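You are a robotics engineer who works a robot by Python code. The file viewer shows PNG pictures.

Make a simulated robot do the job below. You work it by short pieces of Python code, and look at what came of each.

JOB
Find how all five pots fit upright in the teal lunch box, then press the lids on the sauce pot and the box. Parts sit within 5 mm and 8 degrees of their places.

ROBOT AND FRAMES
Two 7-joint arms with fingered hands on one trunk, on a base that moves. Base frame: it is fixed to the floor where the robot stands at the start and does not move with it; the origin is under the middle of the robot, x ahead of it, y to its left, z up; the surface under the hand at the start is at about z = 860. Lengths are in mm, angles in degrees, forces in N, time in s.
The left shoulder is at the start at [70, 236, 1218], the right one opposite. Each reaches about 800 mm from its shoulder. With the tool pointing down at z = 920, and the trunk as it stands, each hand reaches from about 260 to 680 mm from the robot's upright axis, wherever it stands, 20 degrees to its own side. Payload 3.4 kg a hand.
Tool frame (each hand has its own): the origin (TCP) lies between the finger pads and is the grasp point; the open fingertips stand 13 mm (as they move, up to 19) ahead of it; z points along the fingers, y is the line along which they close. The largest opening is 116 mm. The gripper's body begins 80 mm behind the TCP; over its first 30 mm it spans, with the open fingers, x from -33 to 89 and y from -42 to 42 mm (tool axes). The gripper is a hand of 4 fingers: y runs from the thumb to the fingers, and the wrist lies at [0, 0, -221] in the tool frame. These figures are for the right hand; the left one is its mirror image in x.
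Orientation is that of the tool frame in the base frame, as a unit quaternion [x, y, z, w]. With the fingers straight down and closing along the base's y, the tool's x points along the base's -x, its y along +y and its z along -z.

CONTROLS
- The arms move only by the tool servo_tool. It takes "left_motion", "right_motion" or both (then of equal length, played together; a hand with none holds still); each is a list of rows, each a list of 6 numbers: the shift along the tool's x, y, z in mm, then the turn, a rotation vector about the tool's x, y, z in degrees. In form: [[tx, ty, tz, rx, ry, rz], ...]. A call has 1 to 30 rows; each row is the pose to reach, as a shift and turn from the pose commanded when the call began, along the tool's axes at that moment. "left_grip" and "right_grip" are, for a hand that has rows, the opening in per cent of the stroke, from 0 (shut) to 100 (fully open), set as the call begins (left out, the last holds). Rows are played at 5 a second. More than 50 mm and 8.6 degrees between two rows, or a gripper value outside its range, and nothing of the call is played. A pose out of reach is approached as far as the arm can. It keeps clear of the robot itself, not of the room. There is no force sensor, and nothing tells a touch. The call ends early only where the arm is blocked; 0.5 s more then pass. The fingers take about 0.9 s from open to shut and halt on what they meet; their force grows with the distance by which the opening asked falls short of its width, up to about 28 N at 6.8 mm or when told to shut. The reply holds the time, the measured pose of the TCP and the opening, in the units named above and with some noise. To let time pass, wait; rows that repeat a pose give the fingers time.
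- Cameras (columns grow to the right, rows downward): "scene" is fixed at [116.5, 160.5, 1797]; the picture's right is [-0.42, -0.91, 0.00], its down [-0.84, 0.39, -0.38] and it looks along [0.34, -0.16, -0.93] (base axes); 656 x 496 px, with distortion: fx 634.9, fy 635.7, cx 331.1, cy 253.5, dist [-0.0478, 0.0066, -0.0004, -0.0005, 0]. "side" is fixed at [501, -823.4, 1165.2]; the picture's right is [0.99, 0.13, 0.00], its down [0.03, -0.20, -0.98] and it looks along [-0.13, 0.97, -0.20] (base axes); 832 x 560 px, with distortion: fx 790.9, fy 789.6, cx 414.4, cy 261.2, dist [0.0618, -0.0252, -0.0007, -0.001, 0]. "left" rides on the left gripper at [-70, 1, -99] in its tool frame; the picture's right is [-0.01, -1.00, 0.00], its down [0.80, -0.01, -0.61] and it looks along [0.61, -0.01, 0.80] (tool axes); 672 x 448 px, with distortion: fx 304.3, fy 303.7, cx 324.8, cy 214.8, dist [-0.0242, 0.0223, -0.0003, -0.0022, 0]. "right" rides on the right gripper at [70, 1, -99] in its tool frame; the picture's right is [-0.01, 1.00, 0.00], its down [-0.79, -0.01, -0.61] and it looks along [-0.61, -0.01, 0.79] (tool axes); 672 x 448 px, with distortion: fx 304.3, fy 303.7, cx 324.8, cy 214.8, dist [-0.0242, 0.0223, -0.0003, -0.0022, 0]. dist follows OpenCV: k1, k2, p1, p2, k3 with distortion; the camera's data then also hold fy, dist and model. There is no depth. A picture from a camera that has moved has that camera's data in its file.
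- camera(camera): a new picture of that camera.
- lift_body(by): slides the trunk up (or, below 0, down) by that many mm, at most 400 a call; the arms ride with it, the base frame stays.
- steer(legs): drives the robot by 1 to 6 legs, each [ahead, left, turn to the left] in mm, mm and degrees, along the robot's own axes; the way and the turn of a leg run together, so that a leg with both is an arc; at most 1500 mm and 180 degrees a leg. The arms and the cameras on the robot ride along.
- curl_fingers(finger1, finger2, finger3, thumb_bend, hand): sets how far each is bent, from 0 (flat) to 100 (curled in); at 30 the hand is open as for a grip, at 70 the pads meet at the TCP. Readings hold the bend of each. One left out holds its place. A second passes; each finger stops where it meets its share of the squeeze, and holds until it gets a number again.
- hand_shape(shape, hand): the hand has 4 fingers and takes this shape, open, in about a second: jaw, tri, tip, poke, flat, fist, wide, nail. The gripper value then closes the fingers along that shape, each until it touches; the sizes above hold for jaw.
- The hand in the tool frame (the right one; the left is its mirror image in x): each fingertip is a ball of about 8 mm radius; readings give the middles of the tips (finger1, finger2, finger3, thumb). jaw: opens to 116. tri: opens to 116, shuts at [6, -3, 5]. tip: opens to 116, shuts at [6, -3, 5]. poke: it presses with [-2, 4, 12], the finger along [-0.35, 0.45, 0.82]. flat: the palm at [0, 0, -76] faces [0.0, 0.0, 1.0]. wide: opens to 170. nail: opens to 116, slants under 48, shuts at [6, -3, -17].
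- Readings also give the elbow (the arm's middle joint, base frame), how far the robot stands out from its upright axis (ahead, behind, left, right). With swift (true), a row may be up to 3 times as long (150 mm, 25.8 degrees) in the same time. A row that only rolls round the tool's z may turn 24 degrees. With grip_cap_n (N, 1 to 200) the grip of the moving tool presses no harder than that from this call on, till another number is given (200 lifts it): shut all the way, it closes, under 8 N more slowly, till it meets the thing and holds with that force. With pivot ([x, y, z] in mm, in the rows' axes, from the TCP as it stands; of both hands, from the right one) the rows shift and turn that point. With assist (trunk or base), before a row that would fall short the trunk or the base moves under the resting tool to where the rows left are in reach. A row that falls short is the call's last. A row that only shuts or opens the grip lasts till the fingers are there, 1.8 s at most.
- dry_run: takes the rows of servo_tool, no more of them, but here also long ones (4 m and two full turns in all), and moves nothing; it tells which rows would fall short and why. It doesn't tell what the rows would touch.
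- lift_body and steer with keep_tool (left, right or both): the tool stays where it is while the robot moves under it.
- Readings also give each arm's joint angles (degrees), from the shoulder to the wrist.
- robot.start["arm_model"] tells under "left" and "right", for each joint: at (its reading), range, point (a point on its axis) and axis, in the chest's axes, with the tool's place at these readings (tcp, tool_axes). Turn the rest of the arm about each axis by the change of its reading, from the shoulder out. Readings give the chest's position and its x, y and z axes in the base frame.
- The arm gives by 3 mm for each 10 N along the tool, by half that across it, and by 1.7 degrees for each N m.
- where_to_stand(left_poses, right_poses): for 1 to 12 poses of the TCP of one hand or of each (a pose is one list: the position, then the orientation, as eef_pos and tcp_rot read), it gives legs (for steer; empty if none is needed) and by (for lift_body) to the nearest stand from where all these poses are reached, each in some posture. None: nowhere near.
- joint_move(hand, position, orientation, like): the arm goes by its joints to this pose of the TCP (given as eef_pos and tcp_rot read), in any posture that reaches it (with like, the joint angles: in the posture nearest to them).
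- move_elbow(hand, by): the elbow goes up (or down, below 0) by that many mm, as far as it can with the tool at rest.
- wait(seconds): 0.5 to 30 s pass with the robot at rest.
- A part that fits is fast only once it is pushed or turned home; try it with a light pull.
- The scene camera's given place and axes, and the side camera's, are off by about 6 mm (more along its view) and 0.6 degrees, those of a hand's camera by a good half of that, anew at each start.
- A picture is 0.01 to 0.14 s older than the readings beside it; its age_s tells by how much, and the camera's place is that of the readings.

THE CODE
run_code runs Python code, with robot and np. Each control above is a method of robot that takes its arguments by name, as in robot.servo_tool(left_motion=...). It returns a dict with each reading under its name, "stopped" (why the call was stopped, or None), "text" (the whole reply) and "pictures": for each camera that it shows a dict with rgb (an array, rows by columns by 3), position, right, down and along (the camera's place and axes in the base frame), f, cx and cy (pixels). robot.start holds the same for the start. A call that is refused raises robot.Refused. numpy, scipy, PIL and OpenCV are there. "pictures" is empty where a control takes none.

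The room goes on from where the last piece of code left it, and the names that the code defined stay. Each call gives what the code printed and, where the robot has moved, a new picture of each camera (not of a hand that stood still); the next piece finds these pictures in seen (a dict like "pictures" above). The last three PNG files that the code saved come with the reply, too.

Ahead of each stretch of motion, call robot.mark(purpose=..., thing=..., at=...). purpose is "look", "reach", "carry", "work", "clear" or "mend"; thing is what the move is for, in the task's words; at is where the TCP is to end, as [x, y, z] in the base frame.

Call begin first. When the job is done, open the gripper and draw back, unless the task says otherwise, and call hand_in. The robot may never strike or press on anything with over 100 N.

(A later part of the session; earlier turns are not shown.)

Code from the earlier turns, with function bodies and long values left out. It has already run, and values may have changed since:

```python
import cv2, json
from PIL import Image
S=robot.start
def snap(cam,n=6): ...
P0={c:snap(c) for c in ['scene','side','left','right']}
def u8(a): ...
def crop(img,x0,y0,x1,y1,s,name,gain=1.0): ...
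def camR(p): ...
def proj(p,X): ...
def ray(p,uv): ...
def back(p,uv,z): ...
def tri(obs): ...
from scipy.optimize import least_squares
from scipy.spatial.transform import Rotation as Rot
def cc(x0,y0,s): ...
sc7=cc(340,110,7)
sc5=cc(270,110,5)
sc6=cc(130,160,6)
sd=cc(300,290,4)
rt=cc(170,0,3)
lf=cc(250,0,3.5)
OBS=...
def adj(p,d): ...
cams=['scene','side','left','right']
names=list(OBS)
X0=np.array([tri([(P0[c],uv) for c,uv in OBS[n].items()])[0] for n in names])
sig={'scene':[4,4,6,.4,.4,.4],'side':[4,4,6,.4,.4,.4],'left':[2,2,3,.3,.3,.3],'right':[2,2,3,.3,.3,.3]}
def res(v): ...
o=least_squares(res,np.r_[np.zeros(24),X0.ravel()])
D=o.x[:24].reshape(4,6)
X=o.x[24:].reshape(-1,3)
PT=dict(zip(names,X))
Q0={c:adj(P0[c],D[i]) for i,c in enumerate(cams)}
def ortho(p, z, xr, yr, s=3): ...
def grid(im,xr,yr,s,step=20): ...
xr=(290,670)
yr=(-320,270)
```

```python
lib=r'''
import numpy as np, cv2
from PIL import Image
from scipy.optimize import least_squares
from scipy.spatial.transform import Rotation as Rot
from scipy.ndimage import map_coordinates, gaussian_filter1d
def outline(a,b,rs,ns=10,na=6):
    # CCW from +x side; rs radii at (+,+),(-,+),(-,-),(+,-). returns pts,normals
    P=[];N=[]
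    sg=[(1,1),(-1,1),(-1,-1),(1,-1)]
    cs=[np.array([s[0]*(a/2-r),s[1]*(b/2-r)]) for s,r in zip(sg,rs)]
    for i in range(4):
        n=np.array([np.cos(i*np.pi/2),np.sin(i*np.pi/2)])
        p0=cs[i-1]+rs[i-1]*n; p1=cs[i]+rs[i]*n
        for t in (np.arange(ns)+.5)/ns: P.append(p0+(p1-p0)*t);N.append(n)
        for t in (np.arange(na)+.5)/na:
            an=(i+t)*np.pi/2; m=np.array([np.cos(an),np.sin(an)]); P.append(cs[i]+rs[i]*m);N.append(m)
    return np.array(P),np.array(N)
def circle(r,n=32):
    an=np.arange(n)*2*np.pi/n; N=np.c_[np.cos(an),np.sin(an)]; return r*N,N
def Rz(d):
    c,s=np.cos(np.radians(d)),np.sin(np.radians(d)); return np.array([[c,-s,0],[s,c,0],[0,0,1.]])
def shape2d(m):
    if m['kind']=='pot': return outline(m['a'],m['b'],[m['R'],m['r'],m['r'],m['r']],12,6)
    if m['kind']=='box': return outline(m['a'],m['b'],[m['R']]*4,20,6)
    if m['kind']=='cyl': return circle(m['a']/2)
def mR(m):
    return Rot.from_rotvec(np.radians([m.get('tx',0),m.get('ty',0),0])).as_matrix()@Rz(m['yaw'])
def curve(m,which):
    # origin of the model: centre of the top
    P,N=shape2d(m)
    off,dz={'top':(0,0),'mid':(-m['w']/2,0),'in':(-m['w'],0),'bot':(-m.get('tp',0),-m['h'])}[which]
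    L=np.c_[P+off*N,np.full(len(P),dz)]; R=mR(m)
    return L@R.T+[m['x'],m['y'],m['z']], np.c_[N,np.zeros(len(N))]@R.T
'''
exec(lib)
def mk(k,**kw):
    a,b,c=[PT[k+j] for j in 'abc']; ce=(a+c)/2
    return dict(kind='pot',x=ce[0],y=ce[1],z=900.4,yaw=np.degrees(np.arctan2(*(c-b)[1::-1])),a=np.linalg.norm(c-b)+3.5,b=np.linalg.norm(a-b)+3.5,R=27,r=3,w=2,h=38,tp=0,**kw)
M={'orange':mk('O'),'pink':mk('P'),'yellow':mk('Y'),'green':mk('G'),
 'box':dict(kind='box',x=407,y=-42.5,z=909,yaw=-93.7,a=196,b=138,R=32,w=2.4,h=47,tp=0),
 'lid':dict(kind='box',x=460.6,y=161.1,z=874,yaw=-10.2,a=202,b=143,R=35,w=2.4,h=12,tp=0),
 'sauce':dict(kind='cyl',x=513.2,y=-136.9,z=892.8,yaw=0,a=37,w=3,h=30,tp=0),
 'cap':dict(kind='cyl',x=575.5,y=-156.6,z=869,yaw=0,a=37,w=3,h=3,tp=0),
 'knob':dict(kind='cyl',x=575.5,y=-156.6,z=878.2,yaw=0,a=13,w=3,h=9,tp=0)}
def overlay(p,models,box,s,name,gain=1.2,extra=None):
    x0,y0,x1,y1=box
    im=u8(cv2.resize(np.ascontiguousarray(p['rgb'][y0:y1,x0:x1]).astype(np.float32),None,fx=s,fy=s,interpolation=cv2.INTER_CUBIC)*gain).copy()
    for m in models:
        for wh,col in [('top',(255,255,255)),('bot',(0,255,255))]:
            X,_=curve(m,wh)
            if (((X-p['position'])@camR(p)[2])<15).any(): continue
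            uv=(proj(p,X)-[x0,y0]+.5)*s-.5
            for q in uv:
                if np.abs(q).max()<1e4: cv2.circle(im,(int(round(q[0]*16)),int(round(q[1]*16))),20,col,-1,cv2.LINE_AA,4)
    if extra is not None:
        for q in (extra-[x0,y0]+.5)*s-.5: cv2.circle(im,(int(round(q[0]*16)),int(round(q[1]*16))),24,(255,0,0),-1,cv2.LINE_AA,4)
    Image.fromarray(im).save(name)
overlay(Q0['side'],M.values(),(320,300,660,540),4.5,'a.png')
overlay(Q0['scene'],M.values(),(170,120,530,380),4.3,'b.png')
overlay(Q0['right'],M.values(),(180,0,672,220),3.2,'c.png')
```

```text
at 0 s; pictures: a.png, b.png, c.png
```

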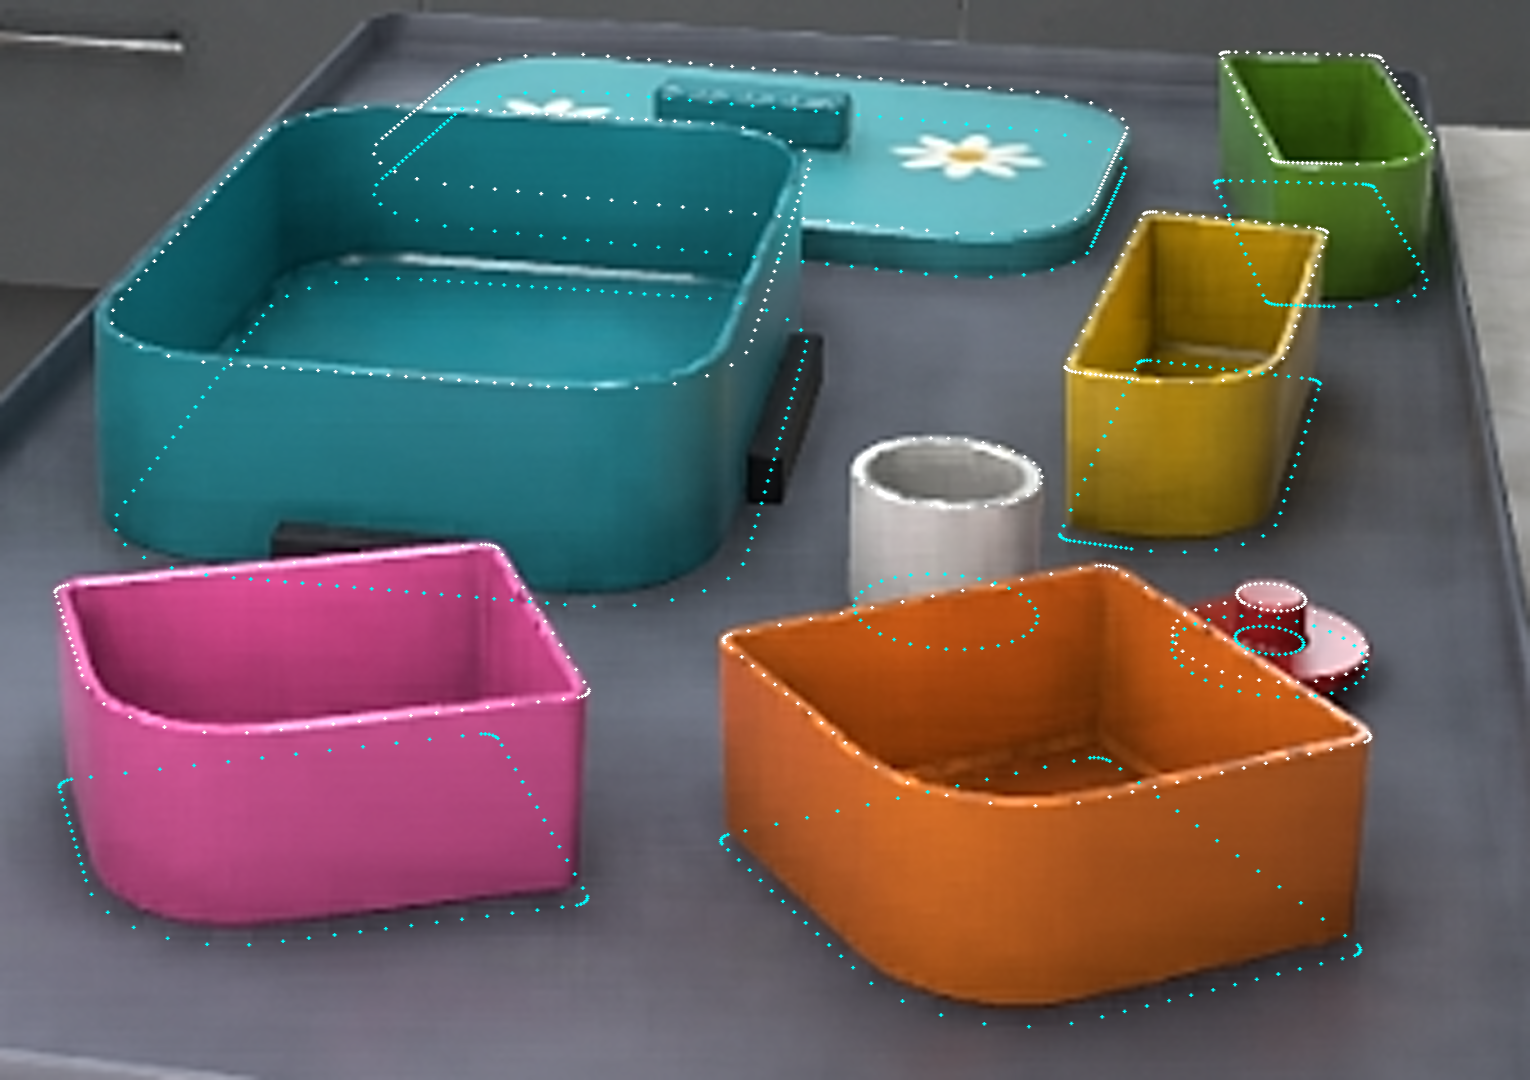

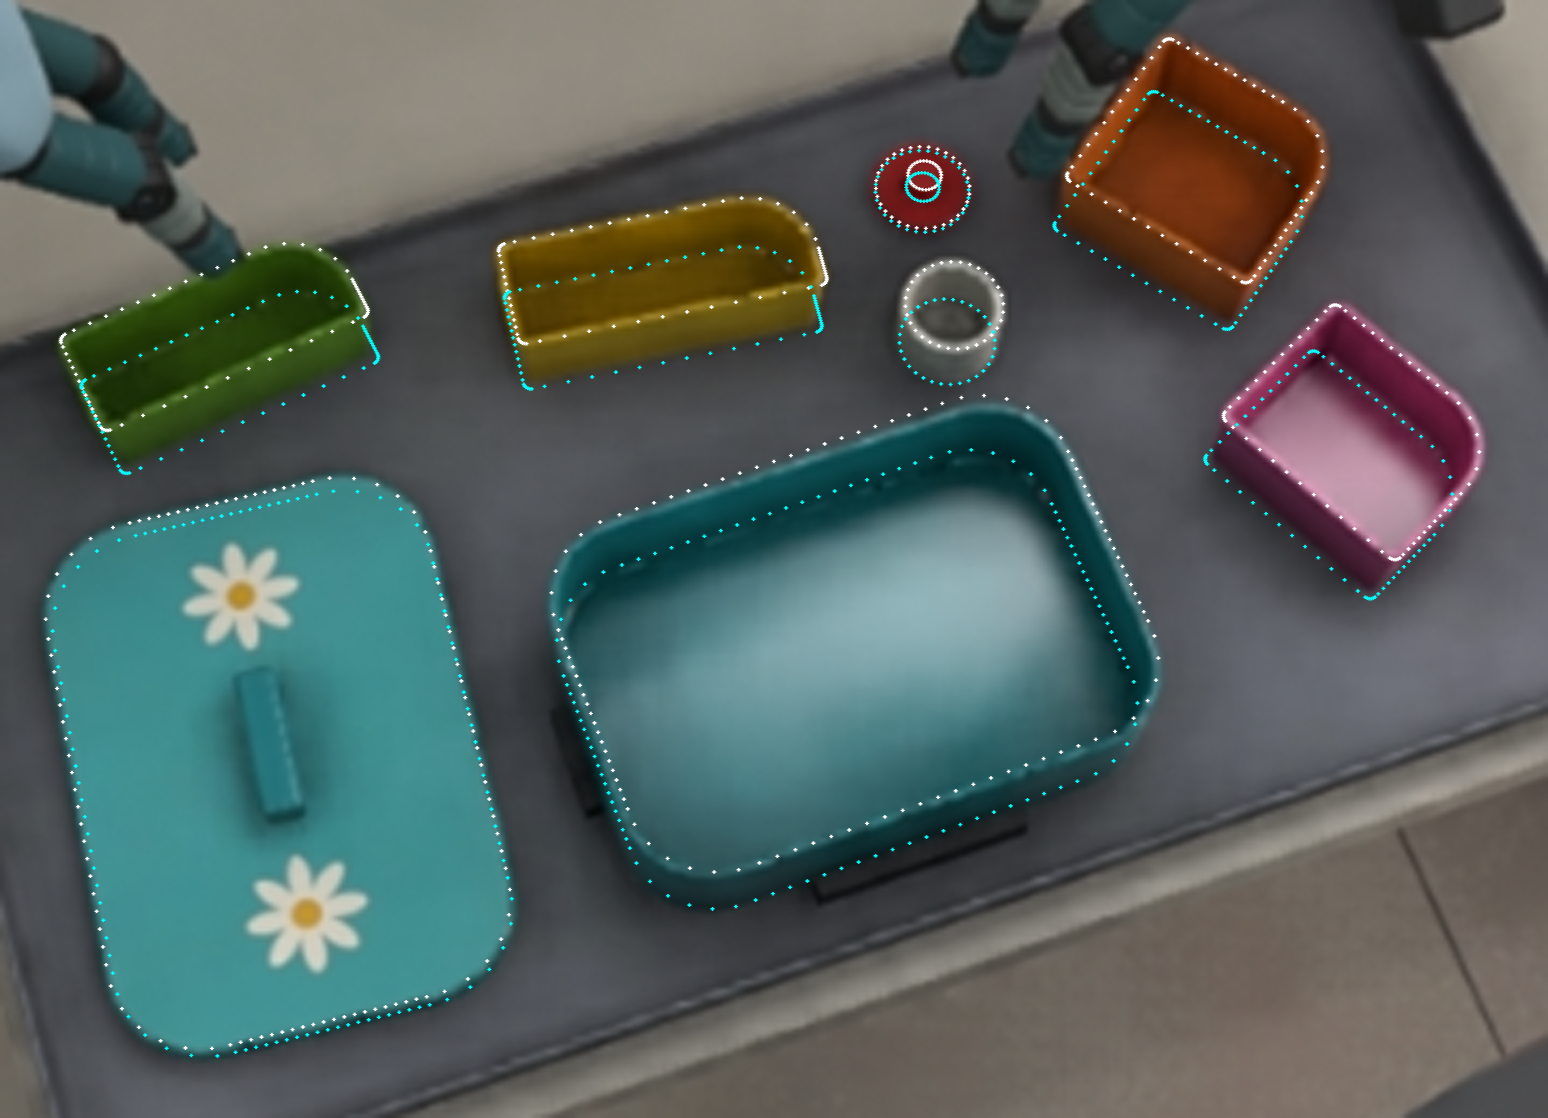

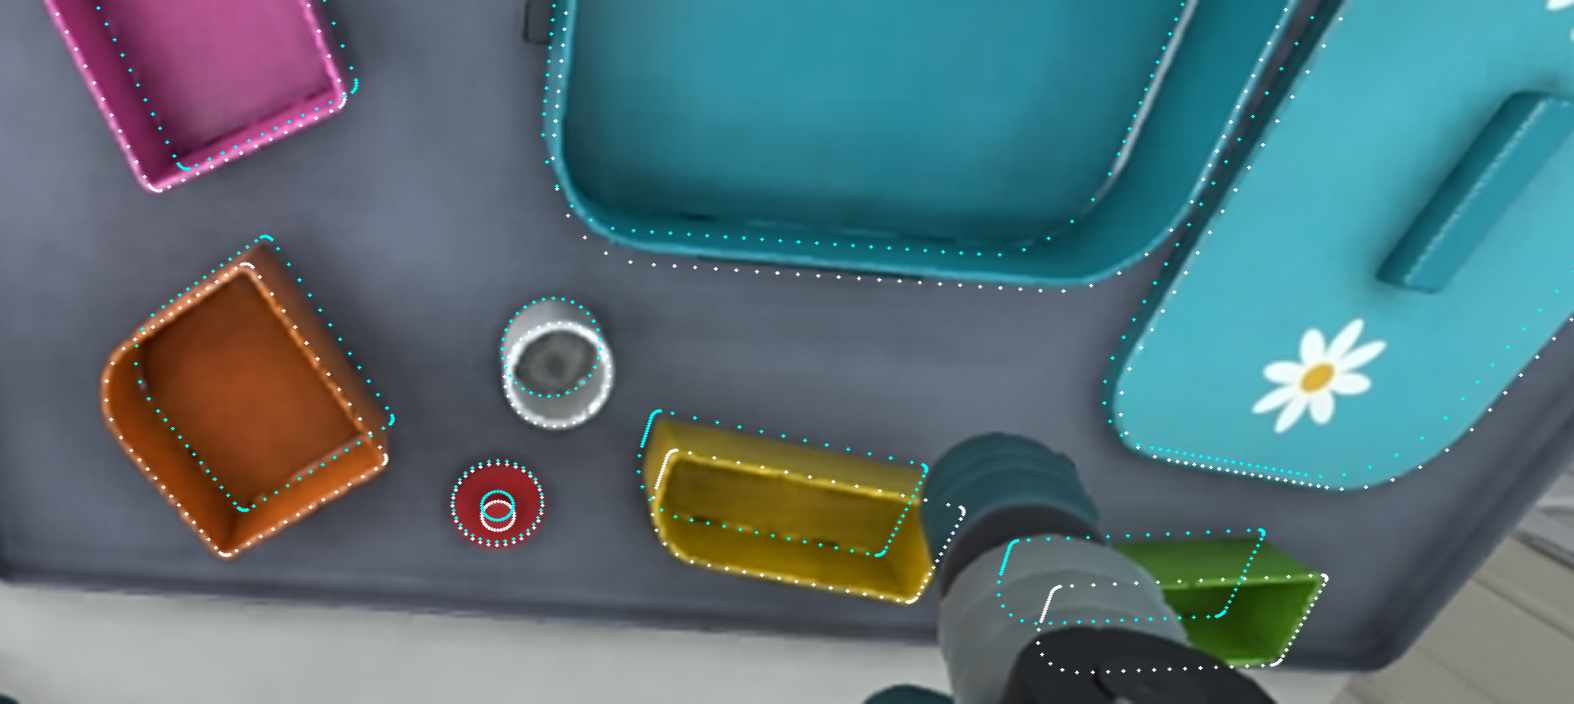

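```python
lib2=r'''
import copy
HUE={'orange':22,'pink':328,'yellow':49,'green':92,'box':186,'lid':184,'cap':357,'knob':357}
def chroma(c): return np.stack([c[...,0]-(c[...,1]+c[...,2])/2,(c[...,1]-c[...,2])*.866],-1)
def sample(img,uv):
    return np.stack([map_coordinates(img[...,k],[uv[...,1],uv[...,0]],order=1,mode='nearest') for k in range(3)],-1)
def base(k): return k.split('@')[0]
def measure(p,key,m,rng=4,kinds=('top','bot','mid'),mask=None):
    out=[];img=p['rgb'].astype(np.float32);H,W=img.shape[:2];name=base(key)
    ss=np.arange(-rng-4,rng+4.01,.25)
    for wh in kinds:
        X,N=curve(m,wh); v=p['position']-X
        if ((-v@camR(p)[2])<20).any():
            okz=(-v@camR(p)[2])>=20
        else: okz=np.ones(len(X),bool)
        v/=np.linalg.norm(v,axis=1)[:,None]; fac=(v*N).sum(1)
        T=np.cross(mR(m)[:,2],N); uv=proj(p,X); t=proj(p,X+T*.5)-uv; t/=np.linalg.norm(t,axis=1)[:,None]+1e-9
        n=np.c_[t[:,1],-t[:,0]]; n*=np.sign(((proj(p,X+N*.5)-uv)*n).sum(1))[:,None]
        if wh=='top': sel=fac<0.0
        elif wh=='bot': sel=fac>0.08
        else: sel=fac>0.12
        cz=(X-p['position'])@camR(p).T
        sel&=okz&(np.abs(cz[:,0])<1.3*cz[:,2])&(np.abs(cz[:,1])<1.0*cz[:,2])&(uv[:,0]>7)&(uv[:,0]<W-7)&(uv[:,1]>7)&(uv[:,1]<H-7)
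        for i in np.nonzero(sel)[0]:
            if mask is not None and mask[int(uv[i,1]),int(uv[i,0])]: continue
            pts=uv[i]+ss[:,None]*n[i]
            c=(sample(img,pts)+sample(img,pts+t[i]*1.2)+sample(img,pts-t[i]*1.2))/3
            ch=chroma(c); lum=c.mean(1); win=np.abs(ss)<=rng
            if name in HUE:
                hd=np.array([np.cos(np.radians(HUE[name])),np.sin(np.radians(HUE[name]))]); f=ch@hd
                hok=lambda j:(f[j]>14) and f[j]/np.linalg.norm(ch[j])>.93
            else:
                f=lum-1.0*np.linalg.norm(ch,axis=1); hok=lambda j:np.linalg.norm(ch[j])<22
            if wh=='mid':
                g=-gaussian_filter1d(lum,3.5,order=2)*16
                j=np.argmax(np.where(win,g,-1e9))
                if g[j]<2.0 or not hok(j) or not hok(j-8) or not hok(j+8) or abs(ss[j])>=rng: continue
                s0=ss[j]+.25*.5*(g[j-1]-g[j+1])/(g[j-1]-2*g[j]+g[j+1])
            else:
                g=-gaussian_filter1d(f,2.5,order=1)*4
                j=np.argmax(np.where(win,g,-1e9))
                if abs(ss[j])>=rng or g[j]<4 or not hok(j-7): continue
                if name in HUE and (f[j+12]>.5*f[j-7]): continue
                s0=ss[j]+.25*.5*(g[j-1]-g[j+1])/(g[j-1]-2*g[j]+g[j+1])
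            out.append((wh,i,uv[i]+s0*n[i],n[i]))
    return out
SIG={'scene':[4,4,6,.4,.4,.4],'side':[4,4,6,.4,.4,.4],'left':[2,2,3,.3,.3,.3],'right':[2,2,3,.3,.3,.3]}
def adjc(p,d):
    # correction given in the camera's own axes
    q=dict(p); R=camR(p); R2=Rot.from_rotvec(np.radians(d[3:6])).as_matrix().T@R
    q['right'],q['down'],q['along']=R2; q['position']=p['position']+np.array(d[:3])@R; return q
def vcam(v,C):
    q=adjc(v['p'],C[v['cam']])
    if 'd' in v: q=adjc(q,v['d'])
    return q
def fit(views,M,C,free,freecams=(),rngs=(4,3,2),pri=None,perview=False,verbose=True,tie=None):
    # free: {key:[params]} ; pri: list of (fun(M)->residual array)
    idx=[(k,a) for k in free for a in free[k]]
    pv=[v for v in views if perview and v['cam'] in('left','right')]
    for v in pv: v.setdefault('d',np.zeros(6))
    def put(x):
        for (k,a),val in zip(idx,x): M[k][a]=float(val)
        o=len(idx)
        for c in freecams: C[c]=x[o:o+6].copy(); o+=6
        for v in pv: v['d']=x[o:o+6].copy(); o+=6
        if tie: tie(M)
    for rng in rngs:
        G=[]
        for vi,v in enumerate(views):
            q=vcam(v,C); v['pts']=[]
            for k in v['objs']:
                kinds=v.get('kinds',{}).get(k,('top','bot','mid'))
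                ms=measure(q,k,M[k],rng,kinds,v.get('mask'))
                for wh in ('top','bot','mid'):
                    e=[a for a in ms if a[0]==wh]
                    if e:
                        G.append((vi,k,wh,np.array([a[1] for a in e]),np.array([a[2] for a in e]),np.array([a[3] for a in e]))); v['pts']+=[a[2] for a in e]
        def parts():
            Q=[vcam(v,C) for v in views]; cv={}; r=[]
            for vi,k,wh,ii,uv,n in G:
                if (k,wh) not in cv: cv[k,wh]=curve(M[k],wh)[0]
                r.append(((proj(Q[vi],cv[k,wh][ii])-uv)*n).sum(1))
            return r,Q
        def res(x):
            put(x); r,Q=parts()
            r=[np.sign(a)*np.sqrt(np.log1p((a/.5)**2))*(.5 if g[2]=='bot' else .7 if g[2]=='mid' else 1)*.6*views[g[0]].get('wt',1) for a,g in zip(r,G)]
            for c in freecams: r.append(C[c]/SIG[c])
            for v in pv: r.append(v['d']/[.25,.25,.25,.06,.06,.06])
            if pri: r.append(np.atleast_1d(pri(M,Q)))
            r.append((x[:len(idx)]-x0[:len(idx)])*.02)
            return np.concatenate(r)
        x0=np.r_[[M[k].get(a,0.) for k,a in idx],np.ravel([C[c] for c in freecams]),np.ravel([v['d'] for v in pv])]
        o=least_squares(res,x0,x_scale=1.0,diff_step=None,max_nfev=15,method='trf'); put(o.x)
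    r,Q=parts(); sd=np.sqrt(np.diag(np.linalg.pinv(o.jac.T@o.jac)))
    if verbose:
        for k in free: print(k,' '.join('%s=%.2f(%.2f)'%(a,M[k][a],sd[idx.index((k,a))]) for a in free[k]))
        for c in freecams: print(c,C[c])
        for vi,v in enumerate(views):
            a=[x for x,g in zip(r,G) if g[0]==vi]
            if a: a=np.concatenate(a); print(' view',vi,v['cam'],len(a),'med %.2f'%np.median(np.abs(a)),v.get('d',''))
    return G,r
'''
exec(lib2)
C={}
for i,c in enumerate(cams):
    R=camR(P0[c]); R2=camR(Q0[c]); C[c]=np.r_[D[i][:3],np.degrees(Rot.from_matrix((R2@R.T).T).as_rotvec())]
    print(np.abs(camR(adjc(P0[c],C[c]))-R2).max())
for k in ['orange','pink','yellow','green']: M[k].update(h=35.5,tp=1)
M['box'].update(x=404.5,y=-42,z=908.5,h=44.5,tp=.5)
M['lid'].update(h=10);M['sauce'].update(h=28)
V0=[dict(p=P0[c],cam=c,objs=['orange','pink','yellow','green','box','lid','sauce','cap'],kinds={'lid':('top','bot'),'cap':('top','bot'),'sauce':('top','bot')}) for c in cams]
def tie(M):
    for k in ['pink','yellow','green']:
        for a in ['z','h','tp','R']: M[k][a]=M['orange'][a]
free={k:['x','y','yaw','a','b'] for k in ['orange','pink','yellow','green','box','lid']}
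free['orange']+=['z','h','tp','R'];free['box']+=['z','h','tp','R'];free['lid']+=['z','h','R']
free['sauce']=['x','y','z','a','h'];free['cap']=['x','y','z','a']
import time;t0=time.time()
G,r=fit(V0,M,C,free,cams,tie=tie);print(time.time()-t0)
overlay(vcam(V0[1],C),M.values(),(320,300,660,540),4.5,'a.png',extra=np.array(V0[1]['pts']))
overlay(vcam(V0[0],C),M.values(),(170,120,530,380),4.3,'b.png',extra=np.array(V0[0]['pts']))
overlay(vcam(V0[3],C),M.values(),(180,0,672,220),3.2,'c.png',extra=np.array(V0[3]['pts']))
```

```text
3.3306690738754696e-16
1.3877787807814457e-16
4.5232914636095245e-16
5.84601811404184e-16
orange x=527.31(1.65) y=-249.81(1.76) yaw=-149.35(0.35) a=82.74(0.49) b=77.96(0.48) z=903.21(2.13) h=35.10(0.35) tp=1.43(0.28) R=27.15(0.71)
pink x=402.73(1.63) y=-247.54(1.76) yaw=-159.51(0.35) a=82.73(0.51) b=68.11(0.48)
yellow x=571.36(1.68) y=-40.08(1.45) yaw=-101.66(0.27) a=117.78(0.64) b=43.09(0.37)
green x=616.81(1.87) y=121.53(1.66) yaw=-86.88(0.42) a=108.01(0.76) b=42.81(0.45)
box x=405.33(1.60) y=-39.52(1.43) yaw=-94.99(0.19) a=197.17(0.93) b=137.20(0.66) z=911.89(2.10) h=45.05(0.83) tp=1.96(0.54) R=32.22(0.67)
lid x=461.89(1.75) y=161.47(1.66) yaw=-10.30(0.21) a=201.73(1.05) b=143.92(0.71) z=877.15(2.24) h=10.32(0.69) R=35.85(0.85)
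sauce x=513.58(1.61) y=-134.71(1.52) z=895.65(2.17) a=37.86(0.45) h=27.10(1.21)
cap x=576.24(1.72) y=-154.42(1.60) z=872.70(2.24) a=37.16(0.44)
scene [ 3.32 -1.95 -6.07  0.31  0.12 -0.17]
side [-0.61 -0.59 -2.71  0.27 -0.05 -0.01]
left [ 1.3  -0.72  2.5   0.24 -0.28  0.01]
right [ 2.42  0.47 -0.08 -0.13  0.2   0.02]
 view 0 scene 607 med 0.15 
 view 1 side 554 med 0.16 
 view 2 left 337 med 0.14 
 view 3 right 403 med 0.16 
96.73454165458679
at 0 s; pictures: a.png, b.png, c.png
```

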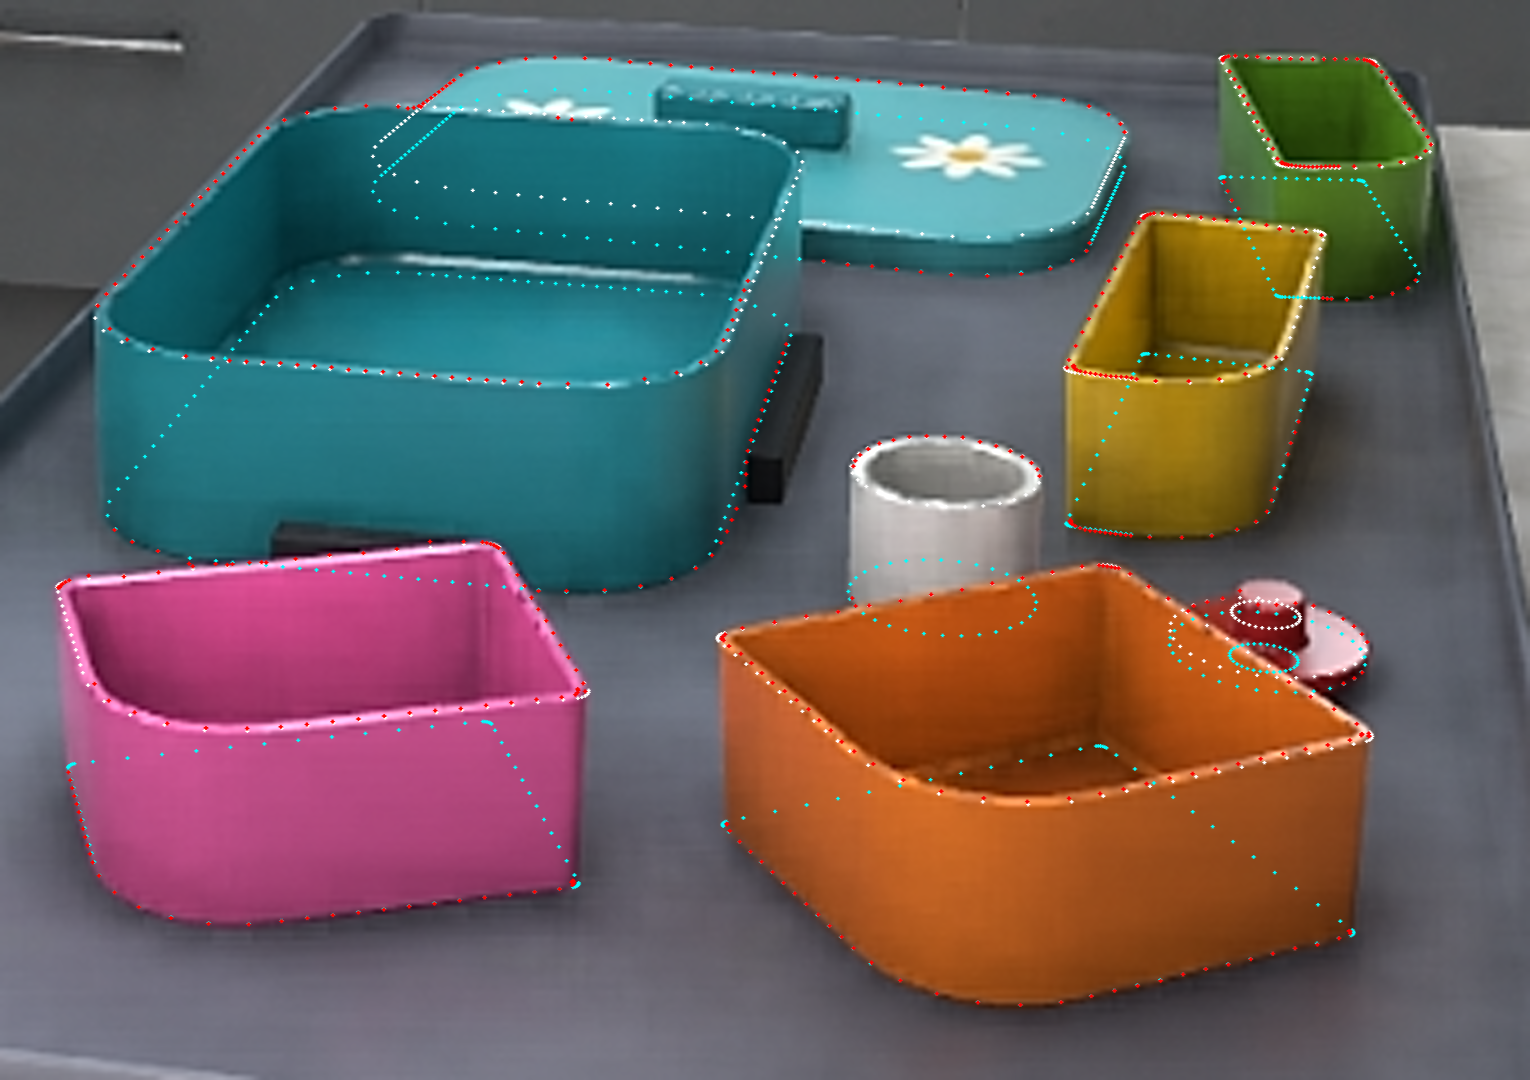

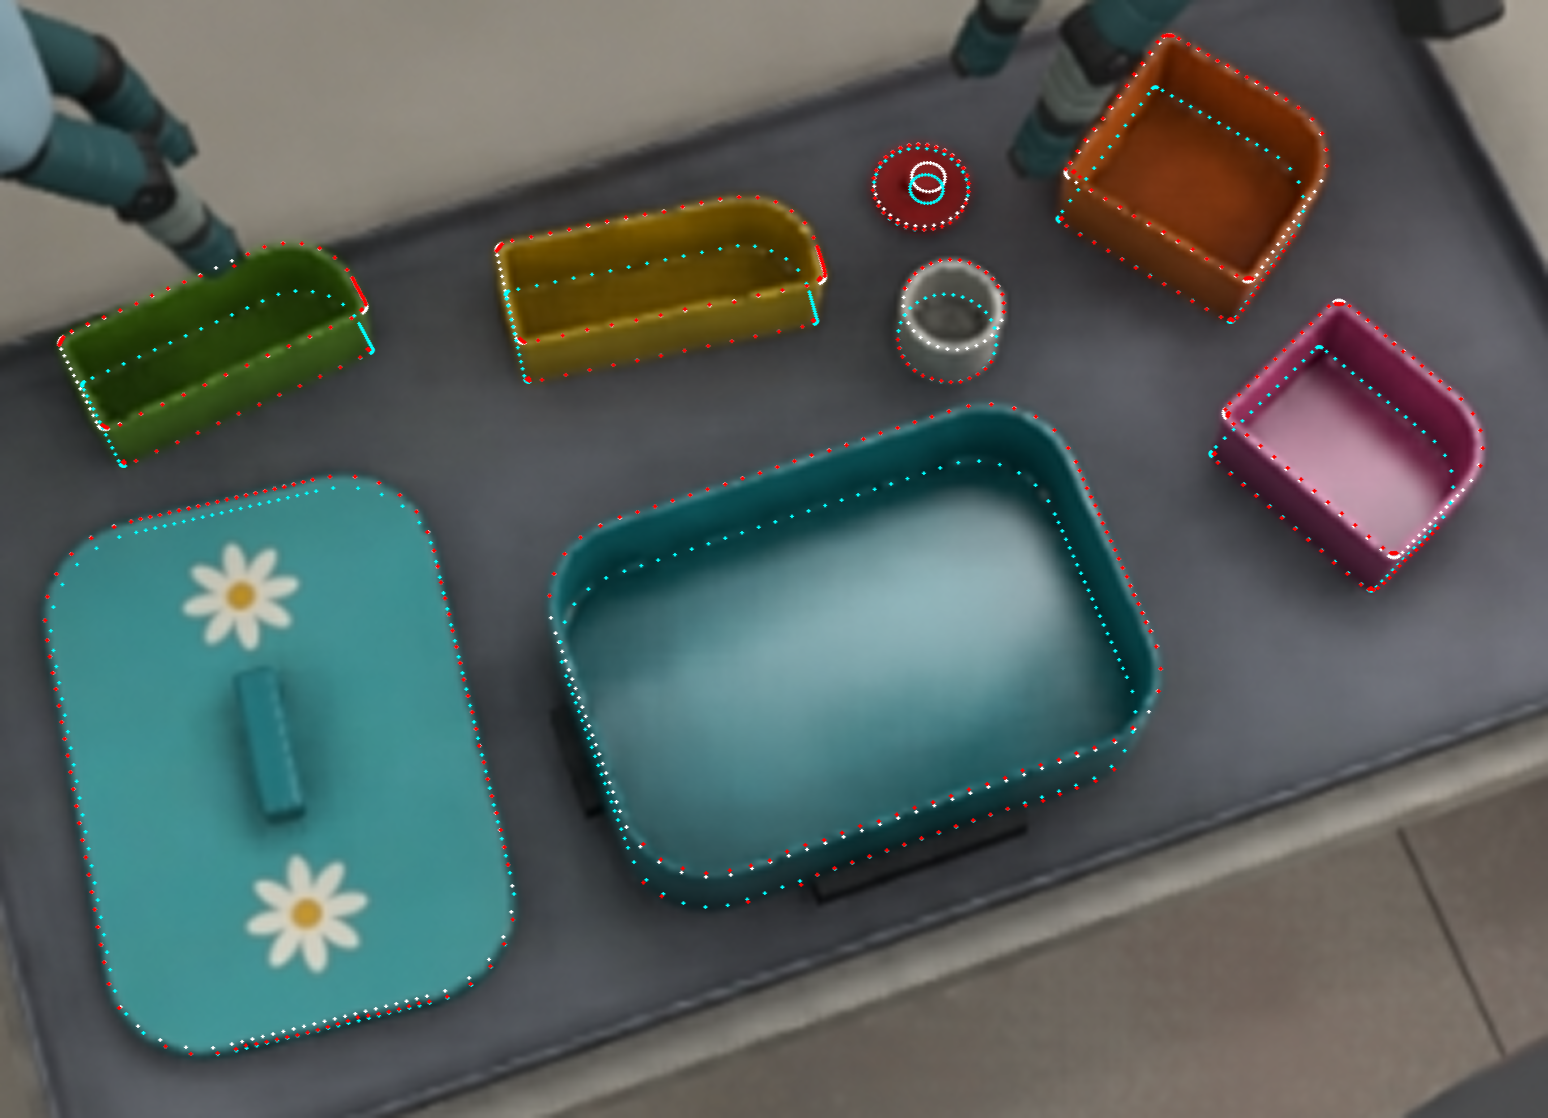

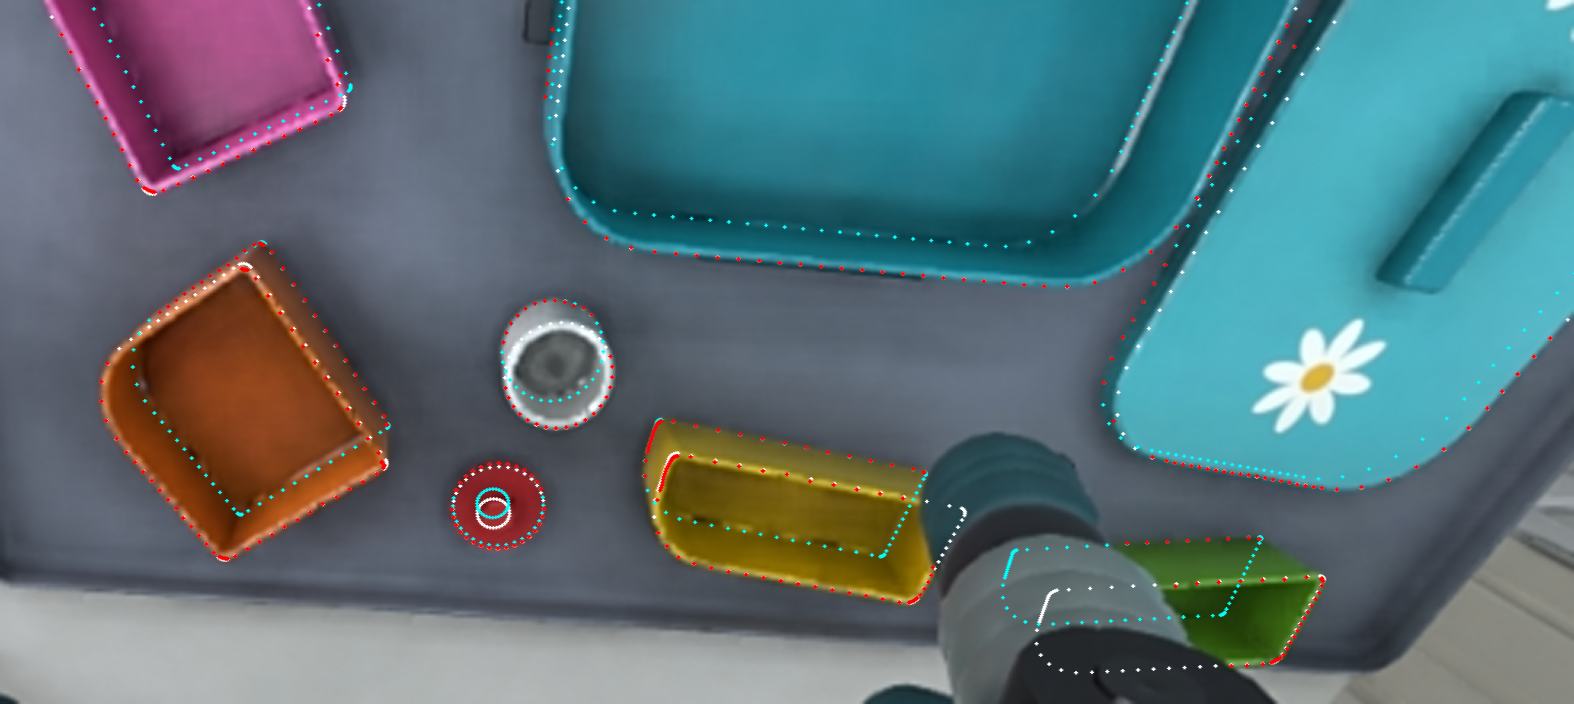

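```python
import datetime; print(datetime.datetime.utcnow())
lib3=r'''
RD=np.diag([-1.,1,-1])
def Rtool(psi): return Rz(psi)@RD
def readings(n=6):
    rs=[robot.camera(camera='scene') for _ in range(n)]
    o={}
    for h in ('left','right'):
        q=np.array([r[h+'_tcp_rot'] for r in rs])
        o[h]=dict(p=np.mean([r[h+'_eef_pos'] for r in rs],0),R=Rot.from_quat(q).mean().as_matrix(),gap=np.mean([r[h+'_finger_gap'] for r in rs]),
          tips=np.mean([r[h+'_fingertips'] for r in rs],0),j=np.array(rs[-1][h+'_joint angles']),sd=np.std([r[h+'_eef_pos'] for r in rs],0),bend=rs[-1][h+'_bend'])
    o['t']=rs[-1]['t']
    return o
def psi_of(R,near=0):
    a=np.degrees(np.arctan2(-R[1,0],-R[0,0])); return a+360*np.round((near-a)/360)
def tilt_of(R):
    v=Rot.from_matrix(R@Rtool(psi_of(R)).T).as_rotvec(); return np.degrees(v[:2])
def show(h,st=None):
    s=(st or readings())[h]; print(h,'p',s['p'],'psi %.2f'%psi_of(s['R'],CMD[h]['psi']),'tilt',tilt_of(s['R']),'gap %.1f'%s['gap'],'j',s['j'],'| cmd',CMD[h]['p'],'%.2f'%CMD[h]['psi']); return s
def path(p0,wps,blend=35):
    # wps rows: x,y,z,psi,tx,ty ; rounded polyline
    W=np.array([p0]+[list(w)+[0]*(6-len(w)) for w in wps],float); out=[W[0]]
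    for i in range(1,len(W)-1):
        a,b,c=W[i-1],W[i],W[i+1]; la=np.linalg.norm((b-a)[:3]); lc=np.linalg.norm((c-b)[:3])
        s=b+(a-b)*min(.5,blend/max(la,1e-6)); e=b+(c-b)*min(.5,blend/max(lc,1e-6))
        for t in np.linspace(0,1,12): out.append((1-t)**2*s+2*t*(1-t)*b+t*t*e)
    out.append(W[-1]); return np.array(out)
def timed(Pth,v=40,w=8.0,n=None,ease=True):
    d=np.diff(Pth,axis=0); c=np.maximum(np.linalg.norm(d[:,:3],axis=1)/v,np.linalg.norm(d[:,3:],axis=1)/w)+1e-9
    s=np.r_[0,np.cumsum(c)]; T=s[-1]
    if n is None: n=max(1,int(np.ceil(T+(1.6 if ease and T>1 else 0))))
    wt=np.ones(n)
    if ease and n>=3:
        wt[0]=.55; wt[-1]=.3; wt[-2]=.7
    u=np.cumsum(wt)/wt.sum()*T
    return np.array([np.interp(u,s,Pth[:,k]) for k in range(6)]).T
def Rof(w): return Rot.from_rotvec(np.radians([w[4],w[5],0])).as_matrix()@Rtool(w[3])
def rows_for(h,poses):
    c=CMD[h]; R0=Rof([0,0,0,c['psi'],*c['t']]); rows=[]
    for w in poses:
        rows.append([float(a) for a in np.r_[R0.T@(w[:3]-c['p']),np.degrees(Rot.from_matrix(R0.T@Rof(w)).as_rotvec())]])
    return rows
def plan(h,wps,blend=35,**kw):
    c=CMD[h]; return timed(path(np.r_[c['p'],c['psi'],c['t']],wps,blend),**kw)
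def play(pl,grip={},**kw):
    n=max(len(p) for p in pl.values()); a={}
    for h,p in pl.items():
        p=np.vstack([p]+[p[-1:]]*(n-len(p))); a[h+'_motion']=rows_for(h,p)
        if grip.get(h) is not None: a[h+'_grip']=float(np.clip(grip[h]/1.16,0,100))
    r=robot.servo_tool(**a,**kw)
    for h,p in pl.items(): CMD[h]=dict(p=p[-1][:3].copy(),psi=p[-1][3],t=p[-1][4:6].copy())
    if r['stopped']: print('STOPPED',r['stopped'],r['text'])
    return r
def go(h,wps,gap=None,cap=None,**kw):
    return play({h:plan(h,wps,**kw)},{h:gap},**({'grip_cap_n':cap} if cap else {}))
def grip(h,gap,cap=None,n=1):
    c=CMD[h]; return play({h:np.array([np.r_[c['p'],c['psi'],c['t']]]*n)},{h:gap},**({'grip_cap_n':cap} if cap else {}))
def dry(h,wps):
    r=robot.dry_run(**{h+'_motion':rows_for(h,np.array([list(w)+[0]*(6-len(w)) for w in wps],float))}); print(r['text'][:700]); return r
# faster outline
def outline(a,b,rs,ns=10,na=6):
    rs=np.array(rs,float); sg=np.array([(1,1),(-1,1),(-1,-1),(1,-1)]); cs=sg*(np.array([a/2,b/2])-rs[:,None])
    n=np.array([[1,0],[0,1],[-1,0],[0,-1.]]); k=[3,0,1,2]
    p0=cs[k]+rs[k,None]*n; p1=cs+rs[:,None]*n; t=((np.arange(ns)+.5)/ns)[None,:,None]
    an=(np.arange(4)[:,None]+(np.arange(na)+.5)/na)*np.pi/2; m=np.stack([np.cos(an),np.sin(an)],-1)
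    P=np.concatenate([p0[:,None]+(p1-p0)[:,None]*t,cs[:,None]+rs[:,None,None]*m],1); N=np.concatenate([np.repeat(n[:,None],ns,1),m],1)
    return P.reshape(-1,2),N.reshape(-1,2)
'''
exec(lib3)
st=readings(10)
CMD={h:dict(p=st[h]['p'].copy(),psi=psi_of(st[h]['R']),t=tilt_of(st[h]['R'])) for h in ('left','right')}
for h in CMD: show(h,st); print(st[h]['sd'])
dry('right',[[514,-135,965,70],[514,-135,890,70],[406,-35,960,85],[406,-35,893,85],[571,-40,960,78],[571,-40,900,78],[443,-80,900,85],[527,-250,960,31],[527,-250,900,31],[378,-93,900,-5],[403,-247,960,21],[403,-247,900,21],[403,-130,970,100],[433,20,970,175],[433,20,900,175],[576,-154,960,130],[576,-154,880,130]])
dry('left',[[617,121,965,-87],[617,121,900,-87],[500,60,970,0],[366,5,960,85],[366,5,900,85],[462,161,960,-10],[462,161,888,-10],[405,-40,960,85],[405,-40,915,85]])
```

```text
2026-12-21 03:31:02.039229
Traceback (most recent call last):
  File "code7", line 71, in <module>
    st=readings(10)
KeyError: 'left_tcp_rot'
at 0 s; pictures: none, as the robot has not moved
```

```python
for c in ['scene','right']:
    r=robot.camera(camera=c); print(r.keys()); print(r['text'])
```

```text
dict_keys(['stopped', 'text', 'taken', 'pictures'])
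taken
dict_keys(['stopped', 'text', 'taken', 'pictures'])
taken
at 0 s; pictures: none, as the robot has not moved
```

```python
for i in range(3):
    p=robot.camera(camera='left')['pictures']['left']; print(p['position'],p['right'].tolist(),p['along'].tolist(),p['age_s'],p['rgb'][100,100:103].ravel())
def rd(r):
    o={'t':r['t']}
    for h in ('left','right'):
        o[h]=dict(p=np.array(r[h+'_eef_pos']),R=Rot.from_quat(r[h+'_tcp_rot']).as_matrix(),gap=r[h+'_finger_gap'],tips=np.array(r[h+'_fingertips']),j=np.array(r[h+'_joint angles']),bend=r[h+'_bend'])
    return o
def show(h,r):
    s=rd(r)[h]; print('t',r['t'],h,'p',s['p'],'psi %.2f'%psi_of(s['R'],CMD[h]['psi']),'tilt',tilt_of(s['R']),'gap %.1f'%s['gap'],'j',s['j'],'| cmd',CMD[h]['p'],'%.2f'%CMD[h]['psi']); return s
st=rd(S)
CMD={h:dict(p=st[h]['p'].copy(),psi=psi_of(st[h]['R']),t=tilt_of(st[h]['R'])) for h in ('left','right')}
for h in CMD: show(h,S)
r=dry('right',[[514,-135,965,70],[514,-135,890,70],[406,-35,960,85],[406,-35,893,85],[571,-40,960,78],[571,-40,900,78],[443,-80,900,85],[527,-250,960,31],[527,-250,900,31],[378,-93,900,-5],[403,-247,960,21],[403,-247,900,21],[403,-130,970,100],[433,20,970,175],[433,20,900,175],[576,-154,960,130],[576,-154,880,130]])
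r=dry('left',[[617,121,965,-87],[617,121,900,-87],[500,60,970,0],[366,5,960,85],[366,5,900,85],[462,161,960,-10],[462,161,888,-10],[405,-40,960,85],[405,-40,915,85]])
```

```text
[ 596.9  192.8 1238.3] [0.0098, -1.0, -0.0004] [-0.6083, -0.0056, -0.7936] 0.038 [118 122 118 119 123 119 118 122 118]
[ 596.9  192.8 1238.3] [0.0098, -1.0, -0.0004] [-0.6083, -0.0056, -0.7936] 0.038 [121 124 121 121 124 120 121 124 120]
[ 596.9  192.8 1238.3] [0.0098, -1.0, -0.0004] [-0.6083, -0.0056, -0.7936] 0.038 [140 143 139 139 143 139 138 142 138]
t 0.0 left p [ 528.9  191.4 1139.1] psi 0.00 tilt [0.11 0.  ] gap 115.7 j [ 96.2  35.7 -73.1  80.2 -88.4 111.  -44.5] | cmd [ 528.9  191.4 1139.1] 0.00
t 0.0 right p [ 463.1 -170.3 1134.6] psi 0.00 tilt [0.   0.11] gap 116.0 j [ 88.7  39.9 -63.7  99.3 -86.8 115.2 149.9] | cmd [ 463.1 -170.3 1134.6] 0.00
every row is in reach
right fingertips at the last pose, as now bent (base frame): [[536.0, -210.0, 875.0], [512.0, -181.0, 875.0], [613.0, -96.0, 875.0], [638.0, -125.0, 875.0]]
every row is in reach
left fingertips at the last pose, as now bent (base frame): [[339.0, -16.0, 911.0], [336.0, -53.0, 911.0], [467.0, -65.0, 911.0], [471.0, -27.0, 911.0]]
at 0 s; pictures: scene, side
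```

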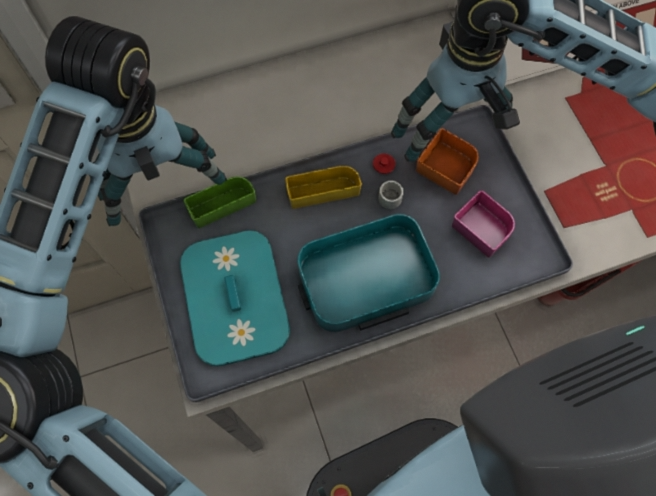

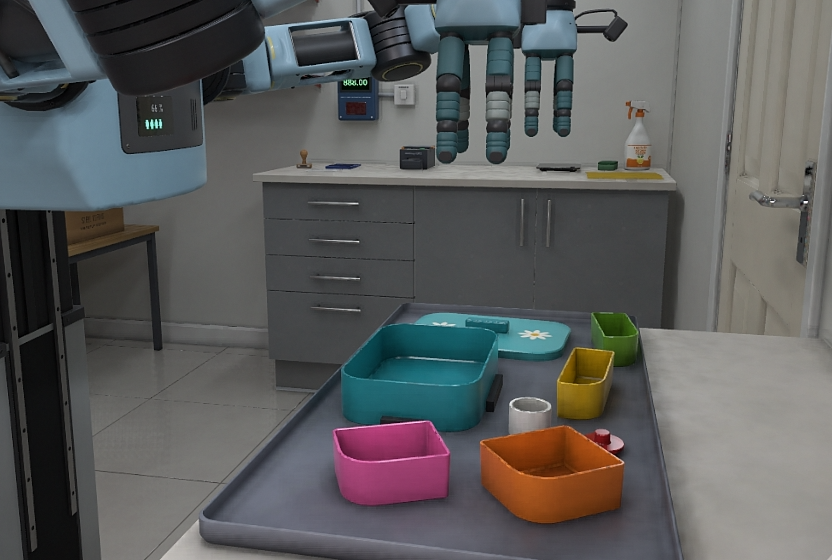

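```python
robot.mark(purpose='reach',thing='sauce pot',at=[513.6,-134.7,891])
r=go('right',[[513.6,-134.7,1000,62],[513.6,-134.7,945,70]],gap=46)
show('right',r); print(r['text'])
LOG=[]
def look(r,cs,tag):
    o={c:snap(c,4) for c in cs}; o['r']=rd(r); o['cmd']=copy.deepcopy(CMD); o['tag']=tag; LOG.append(o); return o
L1=look(r,['scene','side','right'],'over sauce')
print(L1['right']['position'], r['pictures']['right']['position'] if 'right' in r['pictures'] else None)
overlay(adjc(L1['right'],C['right']),M.values(),(0,0,672,448),2.3,'a.png')
```

```text
t 3.4 right p [ 513.5 -133.5  943.8] psi 69.96 tilt [-0.13  0.19] gap 45.5 j [ 79.7  33.5 -85.   88.3 -98.7  89.   74.5] | cmd [ 513.6 -134.7  945. ] 70.00
t: 3.4
left_eef_pos: [528.6, 191.8, 1139.1]
left_tcp_rot: [0.0, 1.0, 0.001, 0.0]
left_finger_gap: 115.7
left_shape: jaw
left_bend: [30.0, 30.0, 30.0, 30.0]
left_fingertips: [[-19.2, 66.6, 5.5], [19.4, 65.7, 5.3], [18.5, -66.3, 4.5], [-18.8, -65.4, 5.0]]
left_joint angles: [96.5, 35.8, -73.6, 80.3, -88.1, 110.8, -44.4]
left_elbow: [305.5, 373.6, 1254.0]
right_eef_pos: [513.5, -133.5, 943.8]
right_tcp_rot: [-0.573, 0.819, 0.0, -0.002]
right_finger_gap: 45.5
right_shape: jaw
right_bend: [54.0, 54.0, 54.0, 54.0]
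right_fingertips: [[19.4, 30.8, 5.5], [-18.7, 30.2, 5.0], [-18.9, -31.1, 4.5], [19.3, -30.6, 5.0]]
right_joint angles: [79.7, 33.5, -85.0, 88.3, -98.7, 89.0, 74.5]
right_elbow: [310.9, -361.5, 1180.7]
right joints allow a turn about the tool's z of: [100.0, -240.0]
trunk travel left (down, up): [-725.0, 215.0]
robot x, y, heading: [2.7, -2.4, 0.4]
stands out: [624.0, 263.0, 447.0, 430.0]
chest position: [5.2, -0.6, 1217.9]
chest axes: [[1.0, 0.0, -0.0034], [0.0, 1.0, -0.0002], [0.0034, 0.0002, 1.0]]
[ 489.  -199.8 1042.9] None
at 3 s; pictures: scene, right, side, a.png
```

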